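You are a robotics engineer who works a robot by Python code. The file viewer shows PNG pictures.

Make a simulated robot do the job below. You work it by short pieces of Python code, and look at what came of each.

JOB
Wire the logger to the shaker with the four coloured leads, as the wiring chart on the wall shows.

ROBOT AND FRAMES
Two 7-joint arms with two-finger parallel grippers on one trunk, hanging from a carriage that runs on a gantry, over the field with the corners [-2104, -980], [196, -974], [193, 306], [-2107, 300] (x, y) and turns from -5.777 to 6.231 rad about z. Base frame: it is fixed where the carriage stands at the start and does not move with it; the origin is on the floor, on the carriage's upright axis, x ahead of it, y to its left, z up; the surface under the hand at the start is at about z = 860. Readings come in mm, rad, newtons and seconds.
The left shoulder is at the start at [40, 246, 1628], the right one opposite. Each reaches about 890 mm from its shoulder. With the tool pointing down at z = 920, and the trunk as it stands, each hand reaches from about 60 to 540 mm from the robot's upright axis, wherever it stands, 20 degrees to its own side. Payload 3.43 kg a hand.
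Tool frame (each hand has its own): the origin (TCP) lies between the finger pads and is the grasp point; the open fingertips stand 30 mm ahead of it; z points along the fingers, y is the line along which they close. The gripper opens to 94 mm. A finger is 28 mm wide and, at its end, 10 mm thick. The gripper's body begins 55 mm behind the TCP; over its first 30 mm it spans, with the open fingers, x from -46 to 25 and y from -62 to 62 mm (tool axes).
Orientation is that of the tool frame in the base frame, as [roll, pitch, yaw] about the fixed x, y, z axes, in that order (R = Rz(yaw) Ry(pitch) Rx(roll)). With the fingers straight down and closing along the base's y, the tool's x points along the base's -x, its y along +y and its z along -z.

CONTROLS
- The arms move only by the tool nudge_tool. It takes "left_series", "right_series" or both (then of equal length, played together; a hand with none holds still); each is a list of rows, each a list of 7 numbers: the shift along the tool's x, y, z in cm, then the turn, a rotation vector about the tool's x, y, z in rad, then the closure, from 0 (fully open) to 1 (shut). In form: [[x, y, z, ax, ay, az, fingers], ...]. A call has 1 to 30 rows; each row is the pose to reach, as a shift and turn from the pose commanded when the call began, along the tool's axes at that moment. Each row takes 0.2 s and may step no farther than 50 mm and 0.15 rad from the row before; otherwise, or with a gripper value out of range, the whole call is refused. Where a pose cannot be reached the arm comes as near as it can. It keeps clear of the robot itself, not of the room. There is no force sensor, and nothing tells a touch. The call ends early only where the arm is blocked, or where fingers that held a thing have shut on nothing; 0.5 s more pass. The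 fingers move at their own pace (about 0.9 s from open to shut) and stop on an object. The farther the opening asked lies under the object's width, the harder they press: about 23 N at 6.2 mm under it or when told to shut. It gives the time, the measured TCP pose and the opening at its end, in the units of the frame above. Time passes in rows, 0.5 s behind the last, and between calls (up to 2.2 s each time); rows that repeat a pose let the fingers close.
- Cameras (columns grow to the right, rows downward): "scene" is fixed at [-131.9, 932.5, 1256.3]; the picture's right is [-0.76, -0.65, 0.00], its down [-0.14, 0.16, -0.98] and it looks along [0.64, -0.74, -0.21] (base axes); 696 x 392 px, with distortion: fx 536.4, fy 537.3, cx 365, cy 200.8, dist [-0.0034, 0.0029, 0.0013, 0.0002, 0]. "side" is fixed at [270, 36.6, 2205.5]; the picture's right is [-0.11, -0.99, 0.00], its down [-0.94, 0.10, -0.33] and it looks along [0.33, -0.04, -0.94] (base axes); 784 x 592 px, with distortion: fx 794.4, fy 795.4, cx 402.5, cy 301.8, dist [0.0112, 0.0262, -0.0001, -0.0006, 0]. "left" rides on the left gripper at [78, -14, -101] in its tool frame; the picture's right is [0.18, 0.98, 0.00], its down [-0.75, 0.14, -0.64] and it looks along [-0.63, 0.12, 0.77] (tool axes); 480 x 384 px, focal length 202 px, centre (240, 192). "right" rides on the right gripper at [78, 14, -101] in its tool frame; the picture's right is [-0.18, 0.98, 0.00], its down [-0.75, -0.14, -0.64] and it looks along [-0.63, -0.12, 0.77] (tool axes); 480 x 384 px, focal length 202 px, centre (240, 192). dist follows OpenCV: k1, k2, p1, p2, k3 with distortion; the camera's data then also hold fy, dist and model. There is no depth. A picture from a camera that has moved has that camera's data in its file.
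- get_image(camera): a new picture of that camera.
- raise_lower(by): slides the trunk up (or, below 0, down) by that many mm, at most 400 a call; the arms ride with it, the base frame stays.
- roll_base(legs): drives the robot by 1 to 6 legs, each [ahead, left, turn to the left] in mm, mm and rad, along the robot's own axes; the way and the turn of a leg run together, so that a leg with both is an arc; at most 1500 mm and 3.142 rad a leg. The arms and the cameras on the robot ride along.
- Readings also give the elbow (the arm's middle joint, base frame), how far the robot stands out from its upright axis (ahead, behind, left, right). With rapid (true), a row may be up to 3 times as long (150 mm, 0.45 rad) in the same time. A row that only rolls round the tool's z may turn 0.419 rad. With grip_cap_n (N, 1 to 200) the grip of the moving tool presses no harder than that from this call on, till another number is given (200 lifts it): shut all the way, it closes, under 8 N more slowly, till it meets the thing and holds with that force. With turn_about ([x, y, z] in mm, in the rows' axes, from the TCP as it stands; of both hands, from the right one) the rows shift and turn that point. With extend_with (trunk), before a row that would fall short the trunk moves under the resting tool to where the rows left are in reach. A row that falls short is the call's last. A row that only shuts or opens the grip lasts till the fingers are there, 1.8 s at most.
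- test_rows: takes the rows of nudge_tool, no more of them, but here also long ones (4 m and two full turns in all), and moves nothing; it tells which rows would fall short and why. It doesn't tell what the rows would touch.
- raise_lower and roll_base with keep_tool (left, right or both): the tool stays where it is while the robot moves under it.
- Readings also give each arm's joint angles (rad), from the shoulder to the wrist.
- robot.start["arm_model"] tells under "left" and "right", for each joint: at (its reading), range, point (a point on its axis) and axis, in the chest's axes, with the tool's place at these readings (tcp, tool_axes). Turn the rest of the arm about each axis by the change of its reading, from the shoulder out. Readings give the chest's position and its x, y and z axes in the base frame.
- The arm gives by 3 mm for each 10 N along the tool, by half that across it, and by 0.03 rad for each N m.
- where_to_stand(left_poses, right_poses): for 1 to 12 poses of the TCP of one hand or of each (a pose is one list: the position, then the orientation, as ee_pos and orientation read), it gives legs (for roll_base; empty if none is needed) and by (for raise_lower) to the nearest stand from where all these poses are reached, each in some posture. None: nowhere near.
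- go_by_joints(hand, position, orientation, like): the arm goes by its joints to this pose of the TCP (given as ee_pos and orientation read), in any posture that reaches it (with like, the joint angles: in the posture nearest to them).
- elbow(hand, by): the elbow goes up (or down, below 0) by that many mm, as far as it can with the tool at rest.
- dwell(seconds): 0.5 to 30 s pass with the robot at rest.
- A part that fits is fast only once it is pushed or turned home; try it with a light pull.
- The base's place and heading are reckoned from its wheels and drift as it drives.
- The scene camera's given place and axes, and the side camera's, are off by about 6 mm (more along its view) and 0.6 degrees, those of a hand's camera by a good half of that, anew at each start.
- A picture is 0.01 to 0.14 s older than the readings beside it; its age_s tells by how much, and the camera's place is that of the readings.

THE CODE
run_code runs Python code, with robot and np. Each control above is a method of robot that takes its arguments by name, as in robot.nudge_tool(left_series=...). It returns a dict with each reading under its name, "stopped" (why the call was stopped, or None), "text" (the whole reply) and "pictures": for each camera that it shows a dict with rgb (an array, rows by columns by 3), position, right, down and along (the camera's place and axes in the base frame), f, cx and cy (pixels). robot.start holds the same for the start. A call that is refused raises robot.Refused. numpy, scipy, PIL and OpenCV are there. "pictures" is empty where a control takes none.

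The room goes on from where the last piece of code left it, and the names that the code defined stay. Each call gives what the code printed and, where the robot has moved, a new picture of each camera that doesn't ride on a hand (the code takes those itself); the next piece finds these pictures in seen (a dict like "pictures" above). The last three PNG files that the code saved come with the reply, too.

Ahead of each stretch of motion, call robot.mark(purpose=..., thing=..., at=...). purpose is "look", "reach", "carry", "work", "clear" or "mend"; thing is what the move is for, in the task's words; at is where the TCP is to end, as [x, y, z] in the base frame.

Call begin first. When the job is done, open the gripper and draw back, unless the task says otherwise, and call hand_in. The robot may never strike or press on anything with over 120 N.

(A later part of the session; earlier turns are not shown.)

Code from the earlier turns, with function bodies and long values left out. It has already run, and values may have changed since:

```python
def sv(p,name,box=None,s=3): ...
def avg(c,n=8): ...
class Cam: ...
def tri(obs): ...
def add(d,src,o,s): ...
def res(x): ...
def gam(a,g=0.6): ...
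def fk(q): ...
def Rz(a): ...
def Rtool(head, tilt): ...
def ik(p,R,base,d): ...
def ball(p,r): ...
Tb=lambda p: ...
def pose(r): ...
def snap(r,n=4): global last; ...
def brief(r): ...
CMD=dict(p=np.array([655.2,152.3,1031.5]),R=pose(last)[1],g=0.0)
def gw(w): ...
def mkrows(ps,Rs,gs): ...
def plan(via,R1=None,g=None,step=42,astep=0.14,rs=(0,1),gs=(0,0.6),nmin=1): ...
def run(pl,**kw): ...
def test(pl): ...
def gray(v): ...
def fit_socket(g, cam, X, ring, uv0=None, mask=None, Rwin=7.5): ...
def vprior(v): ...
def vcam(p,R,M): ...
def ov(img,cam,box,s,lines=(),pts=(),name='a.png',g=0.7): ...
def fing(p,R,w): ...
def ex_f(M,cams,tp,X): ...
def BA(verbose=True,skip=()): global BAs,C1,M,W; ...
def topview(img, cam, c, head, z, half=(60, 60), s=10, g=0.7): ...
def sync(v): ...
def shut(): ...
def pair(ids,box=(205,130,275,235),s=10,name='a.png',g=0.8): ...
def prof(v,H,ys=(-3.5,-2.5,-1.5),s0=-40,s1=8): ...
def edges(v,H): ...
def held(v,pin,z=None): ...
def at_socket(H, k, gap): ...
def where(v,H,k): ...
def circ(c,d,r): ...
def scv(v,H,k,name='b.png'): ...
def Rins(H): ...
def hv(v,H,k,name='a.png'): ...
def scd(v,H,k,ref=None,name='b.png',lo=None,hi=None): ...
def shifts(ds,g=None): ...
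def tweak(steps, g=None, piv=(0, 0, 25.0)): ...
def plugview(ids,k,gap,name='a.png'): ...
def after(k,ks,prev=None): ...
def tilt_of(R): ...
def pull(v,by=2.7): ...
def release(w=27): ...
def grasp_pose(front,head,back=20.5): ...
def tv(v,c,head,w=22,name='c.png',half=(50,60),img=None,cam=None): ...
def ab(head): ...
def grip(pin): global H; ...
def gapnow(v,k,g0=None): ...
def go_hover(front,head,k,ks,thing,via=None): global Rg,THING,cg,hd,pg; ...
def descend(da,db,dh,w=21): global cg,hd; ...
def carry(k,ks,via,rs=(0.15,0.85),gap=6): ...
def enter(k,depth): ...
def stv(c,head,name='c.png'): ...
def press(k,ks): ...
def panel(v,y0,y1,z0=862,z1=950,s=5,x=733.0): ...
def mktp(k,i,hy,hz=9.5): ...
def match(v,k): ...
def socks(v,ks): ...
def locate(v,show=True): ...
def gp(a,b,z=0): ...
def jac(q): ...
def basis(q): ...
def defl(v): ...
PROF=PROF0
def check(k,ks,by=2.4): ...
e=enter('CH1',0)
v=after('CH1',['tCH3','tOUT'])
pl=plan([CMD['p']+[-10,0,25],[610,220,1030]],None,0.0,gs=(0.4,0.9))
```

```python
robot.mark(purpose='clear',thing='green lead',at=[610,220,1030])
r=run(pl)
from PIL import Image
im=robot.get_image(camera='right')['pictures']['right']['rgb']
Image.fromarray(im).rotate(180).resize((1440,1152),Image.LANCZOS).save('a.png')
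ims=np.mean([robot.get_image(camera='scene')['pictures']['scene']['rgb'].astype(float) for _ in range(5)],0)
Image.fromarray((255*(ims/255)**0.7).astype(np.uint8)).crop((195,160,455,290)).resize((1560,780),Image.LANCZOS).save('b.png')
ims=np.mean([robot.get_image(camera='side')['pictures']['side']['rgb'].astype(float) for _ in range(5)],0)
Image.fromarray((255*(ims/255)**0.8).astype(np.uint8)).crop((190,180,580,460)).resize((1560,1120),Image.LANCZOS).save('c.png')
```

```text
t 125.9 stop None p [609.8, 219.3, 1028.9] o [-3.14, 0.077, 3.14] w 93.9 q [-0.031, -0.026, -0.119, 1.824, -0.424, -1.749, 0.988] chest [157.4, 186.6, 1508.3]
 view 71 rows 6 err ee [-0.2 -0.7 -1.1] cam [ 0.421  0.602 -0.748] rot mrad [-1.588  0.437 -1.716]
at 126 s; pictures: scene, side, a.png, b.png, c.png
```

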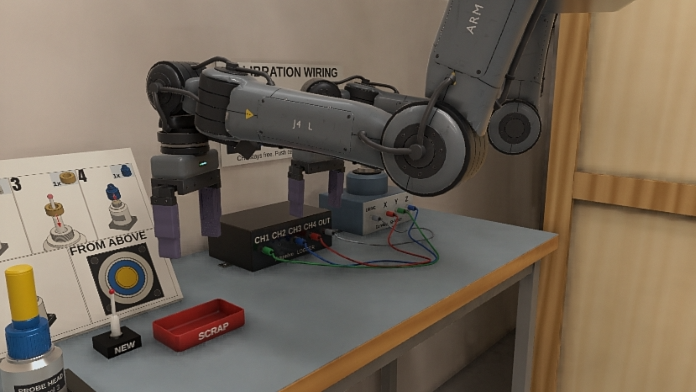

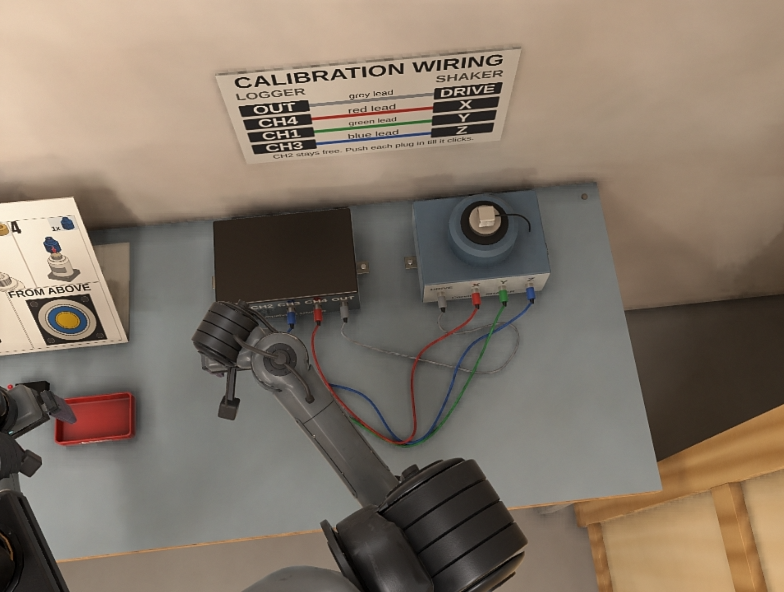

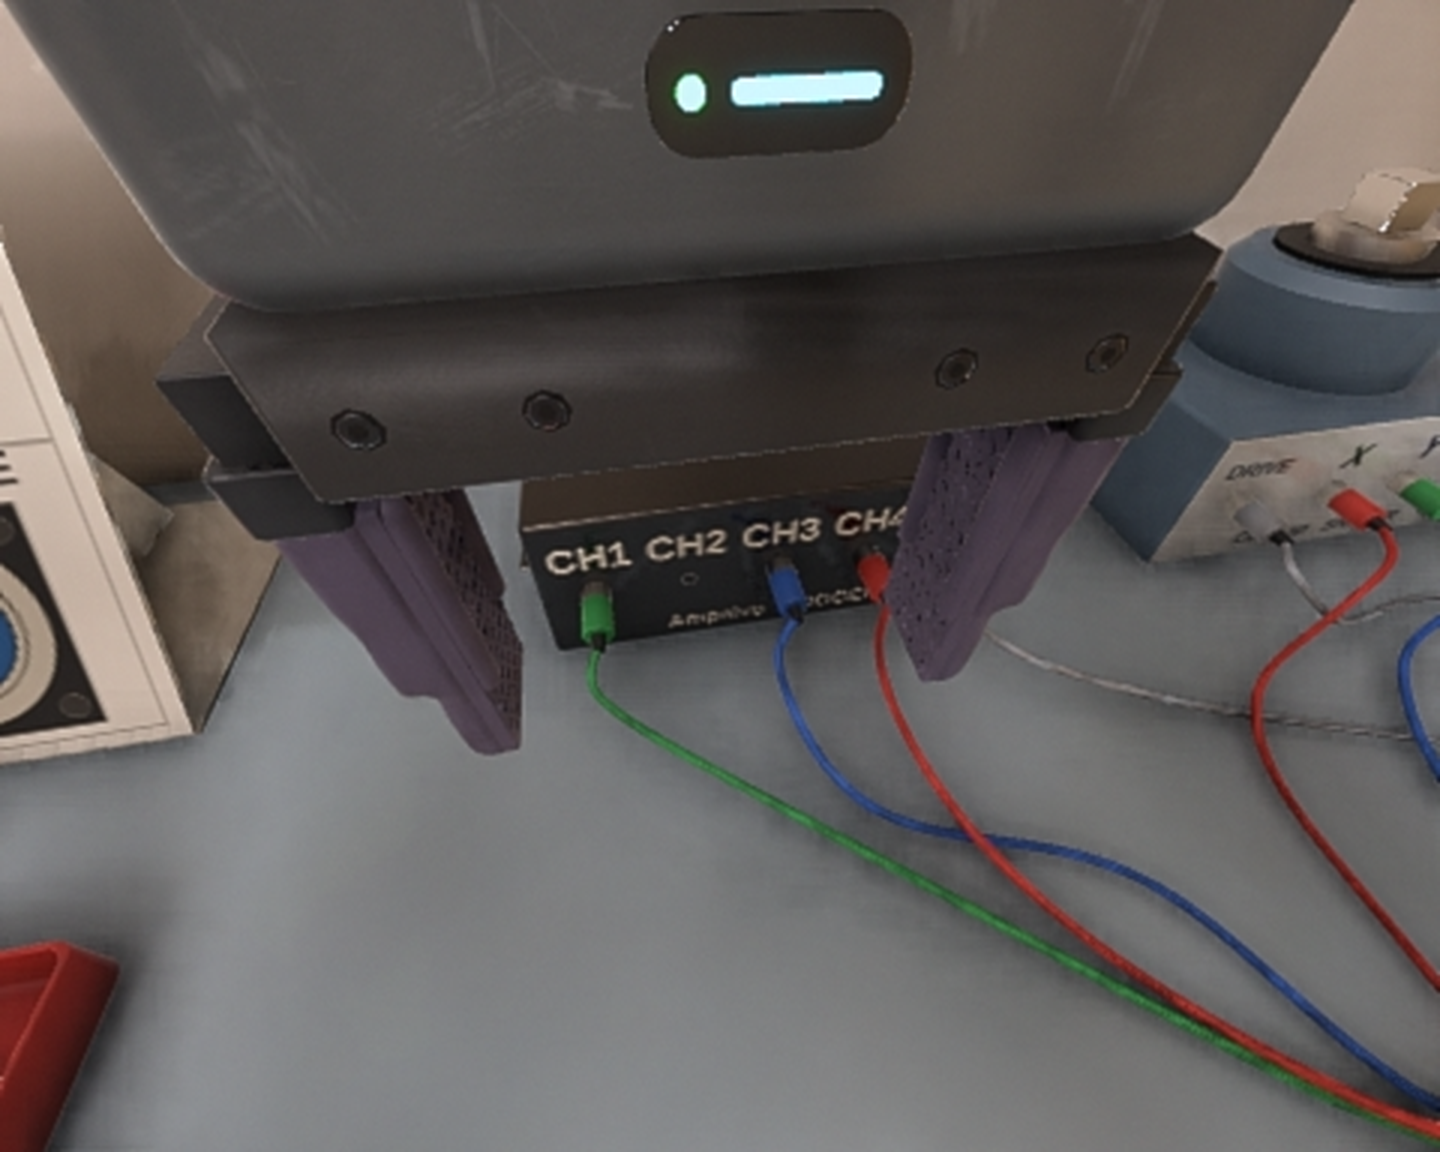

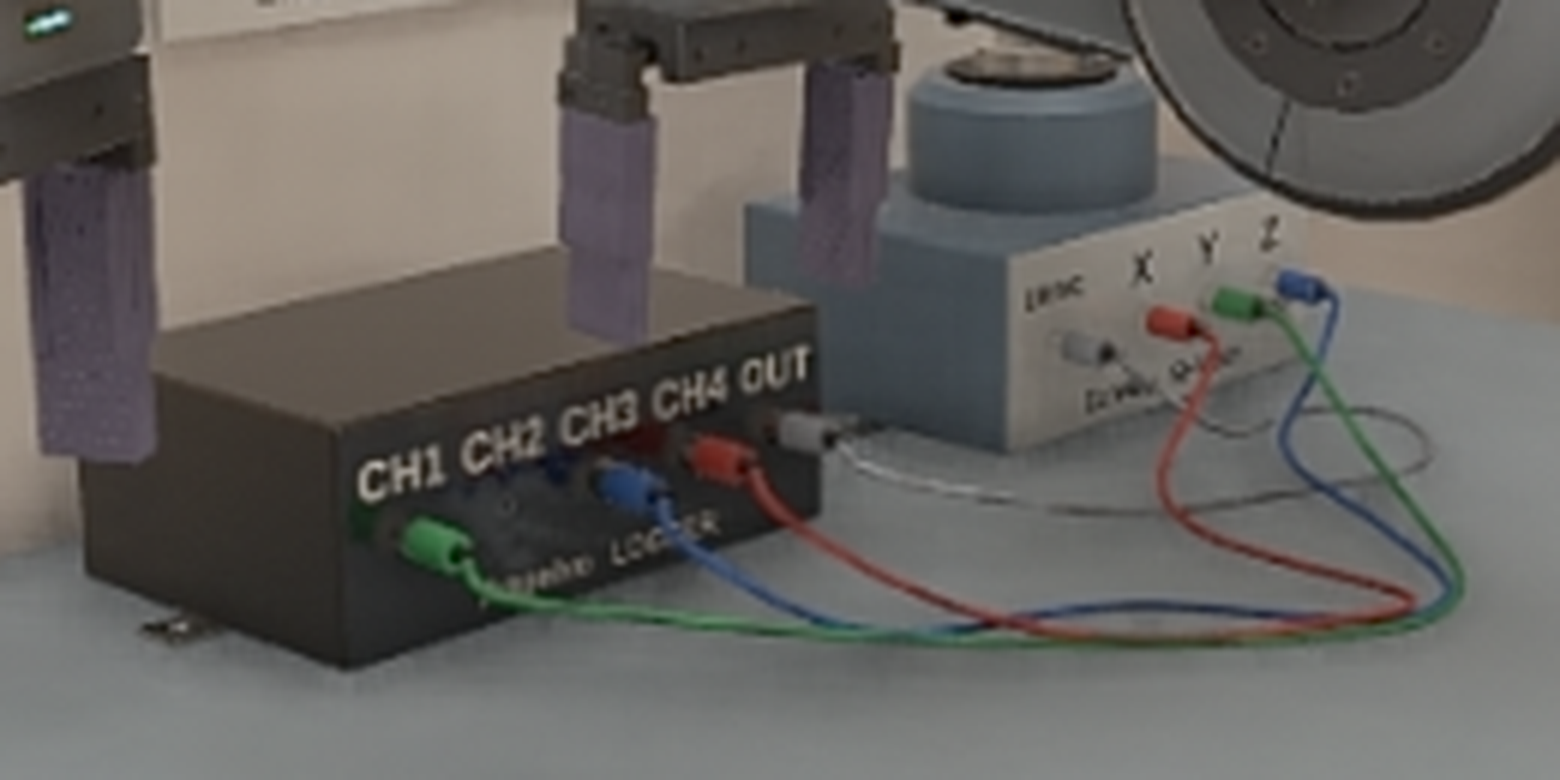

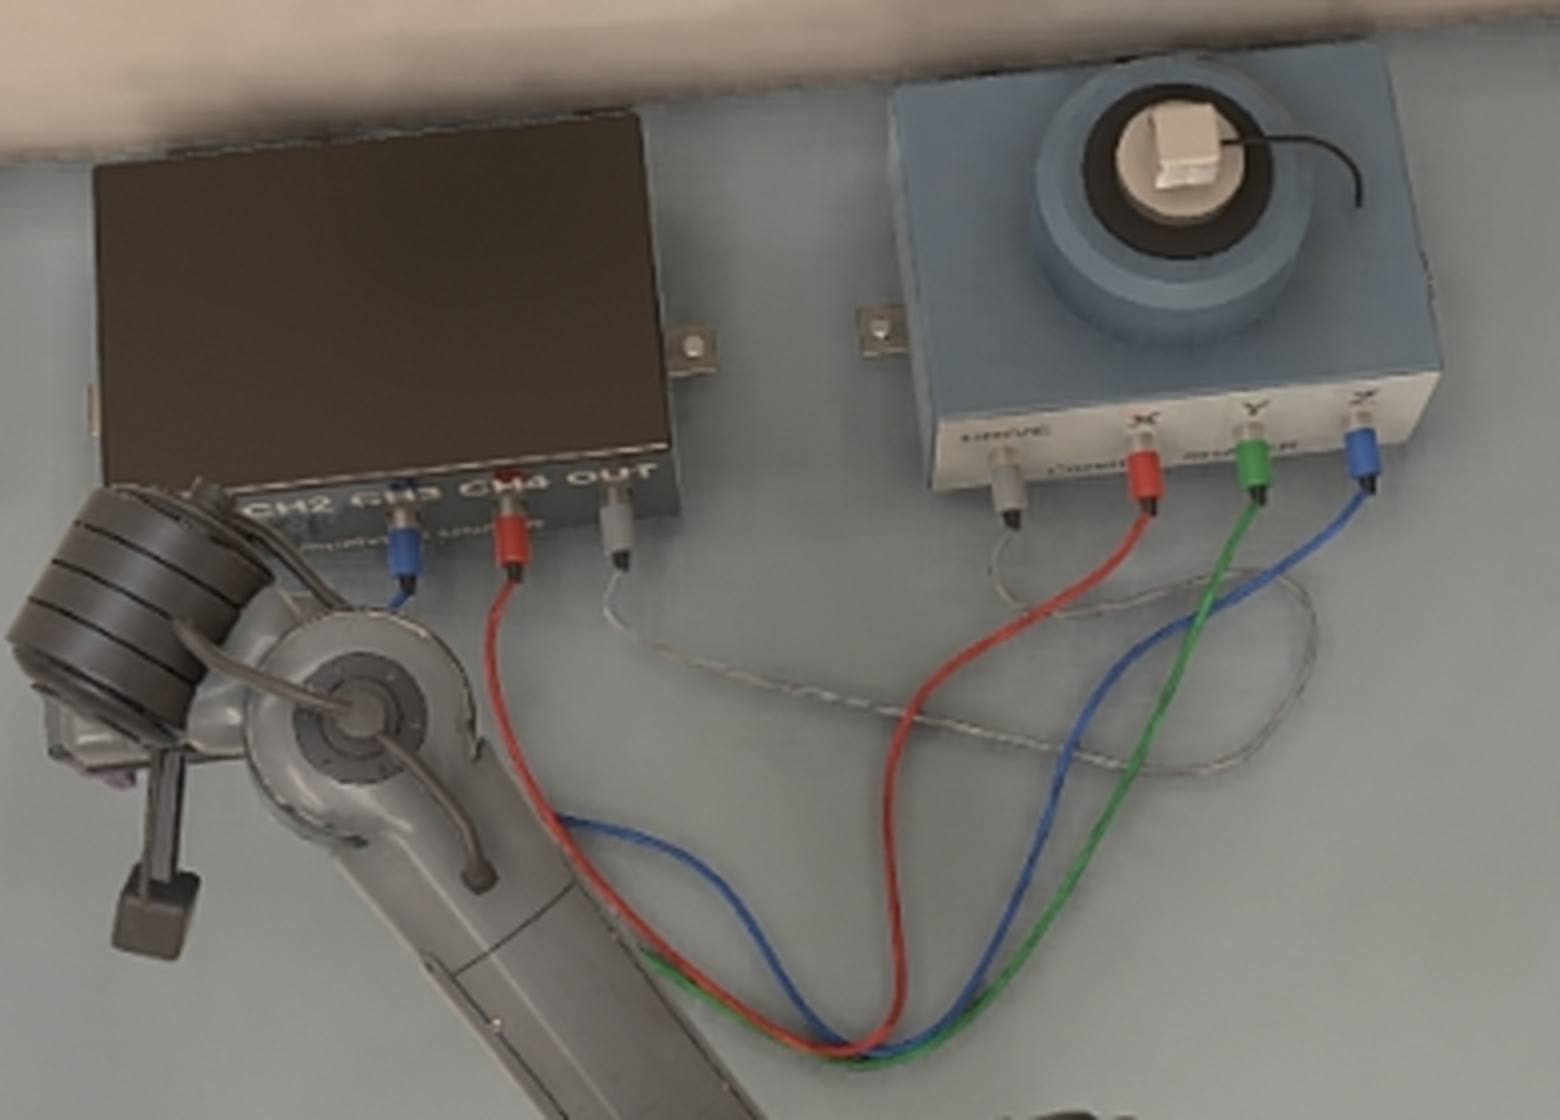

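```python
S=robot.start['pictures']
Image.fromarray(np.hstack([S['scene']['rgb'],seen['scene']['rgb']])).save('a.png')
Image.fromarray(np.hstack([S['side']['rgb'],seen['side']['rgb']])).save('b.png')
```

```text
at 126 s; pictures: a.png, b.png
```

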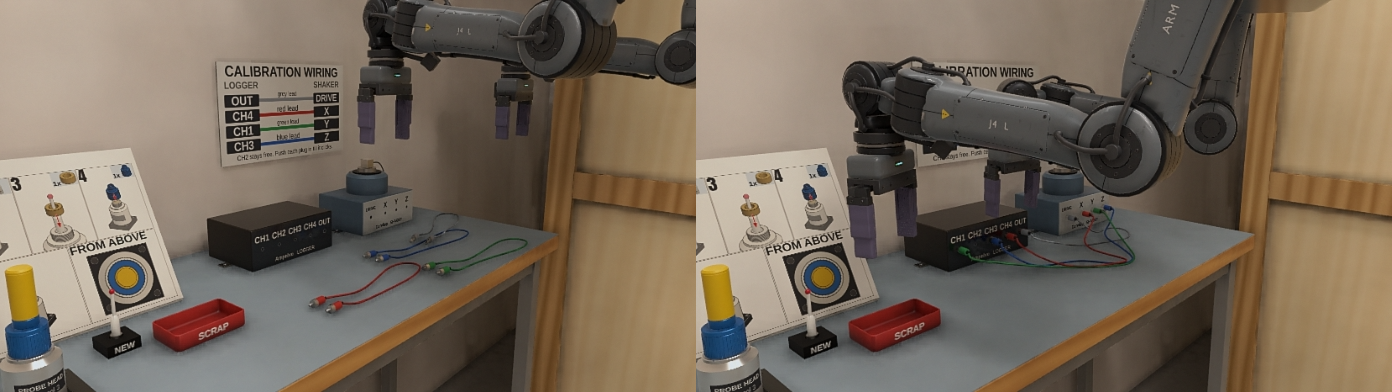

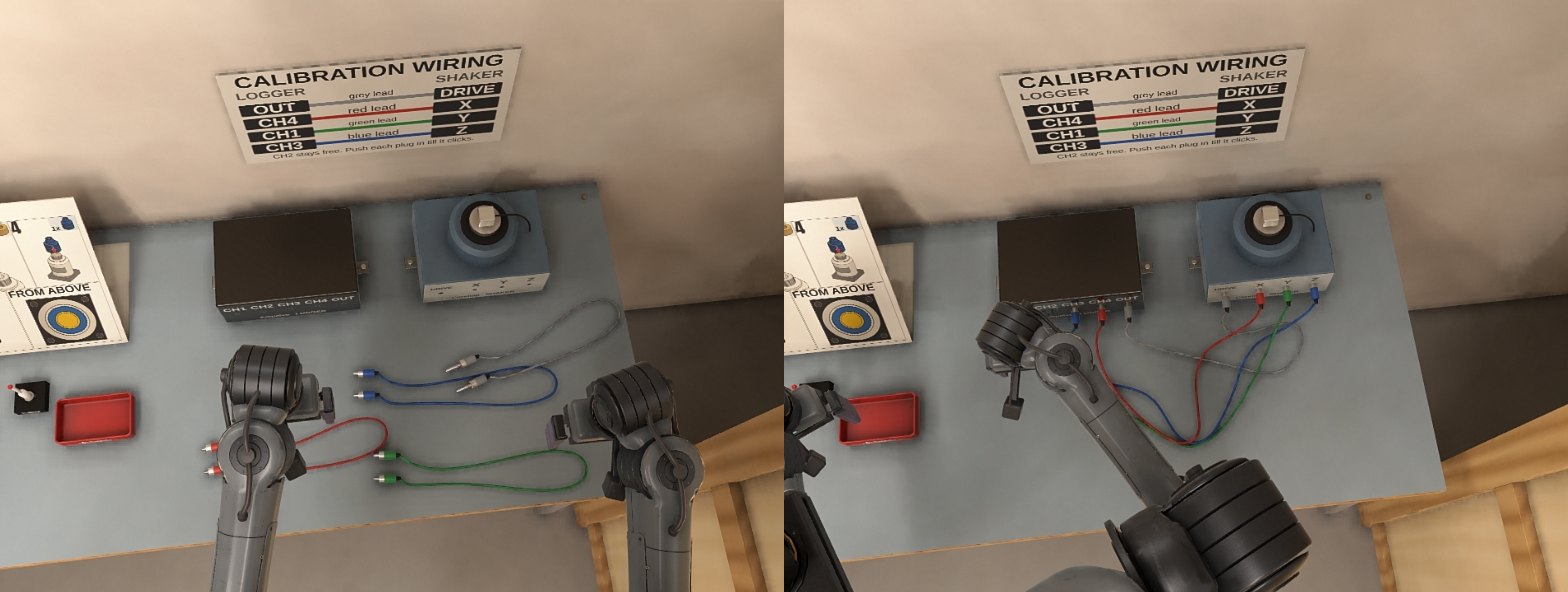

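Request:
hand_in()

```text
Handed in.
```

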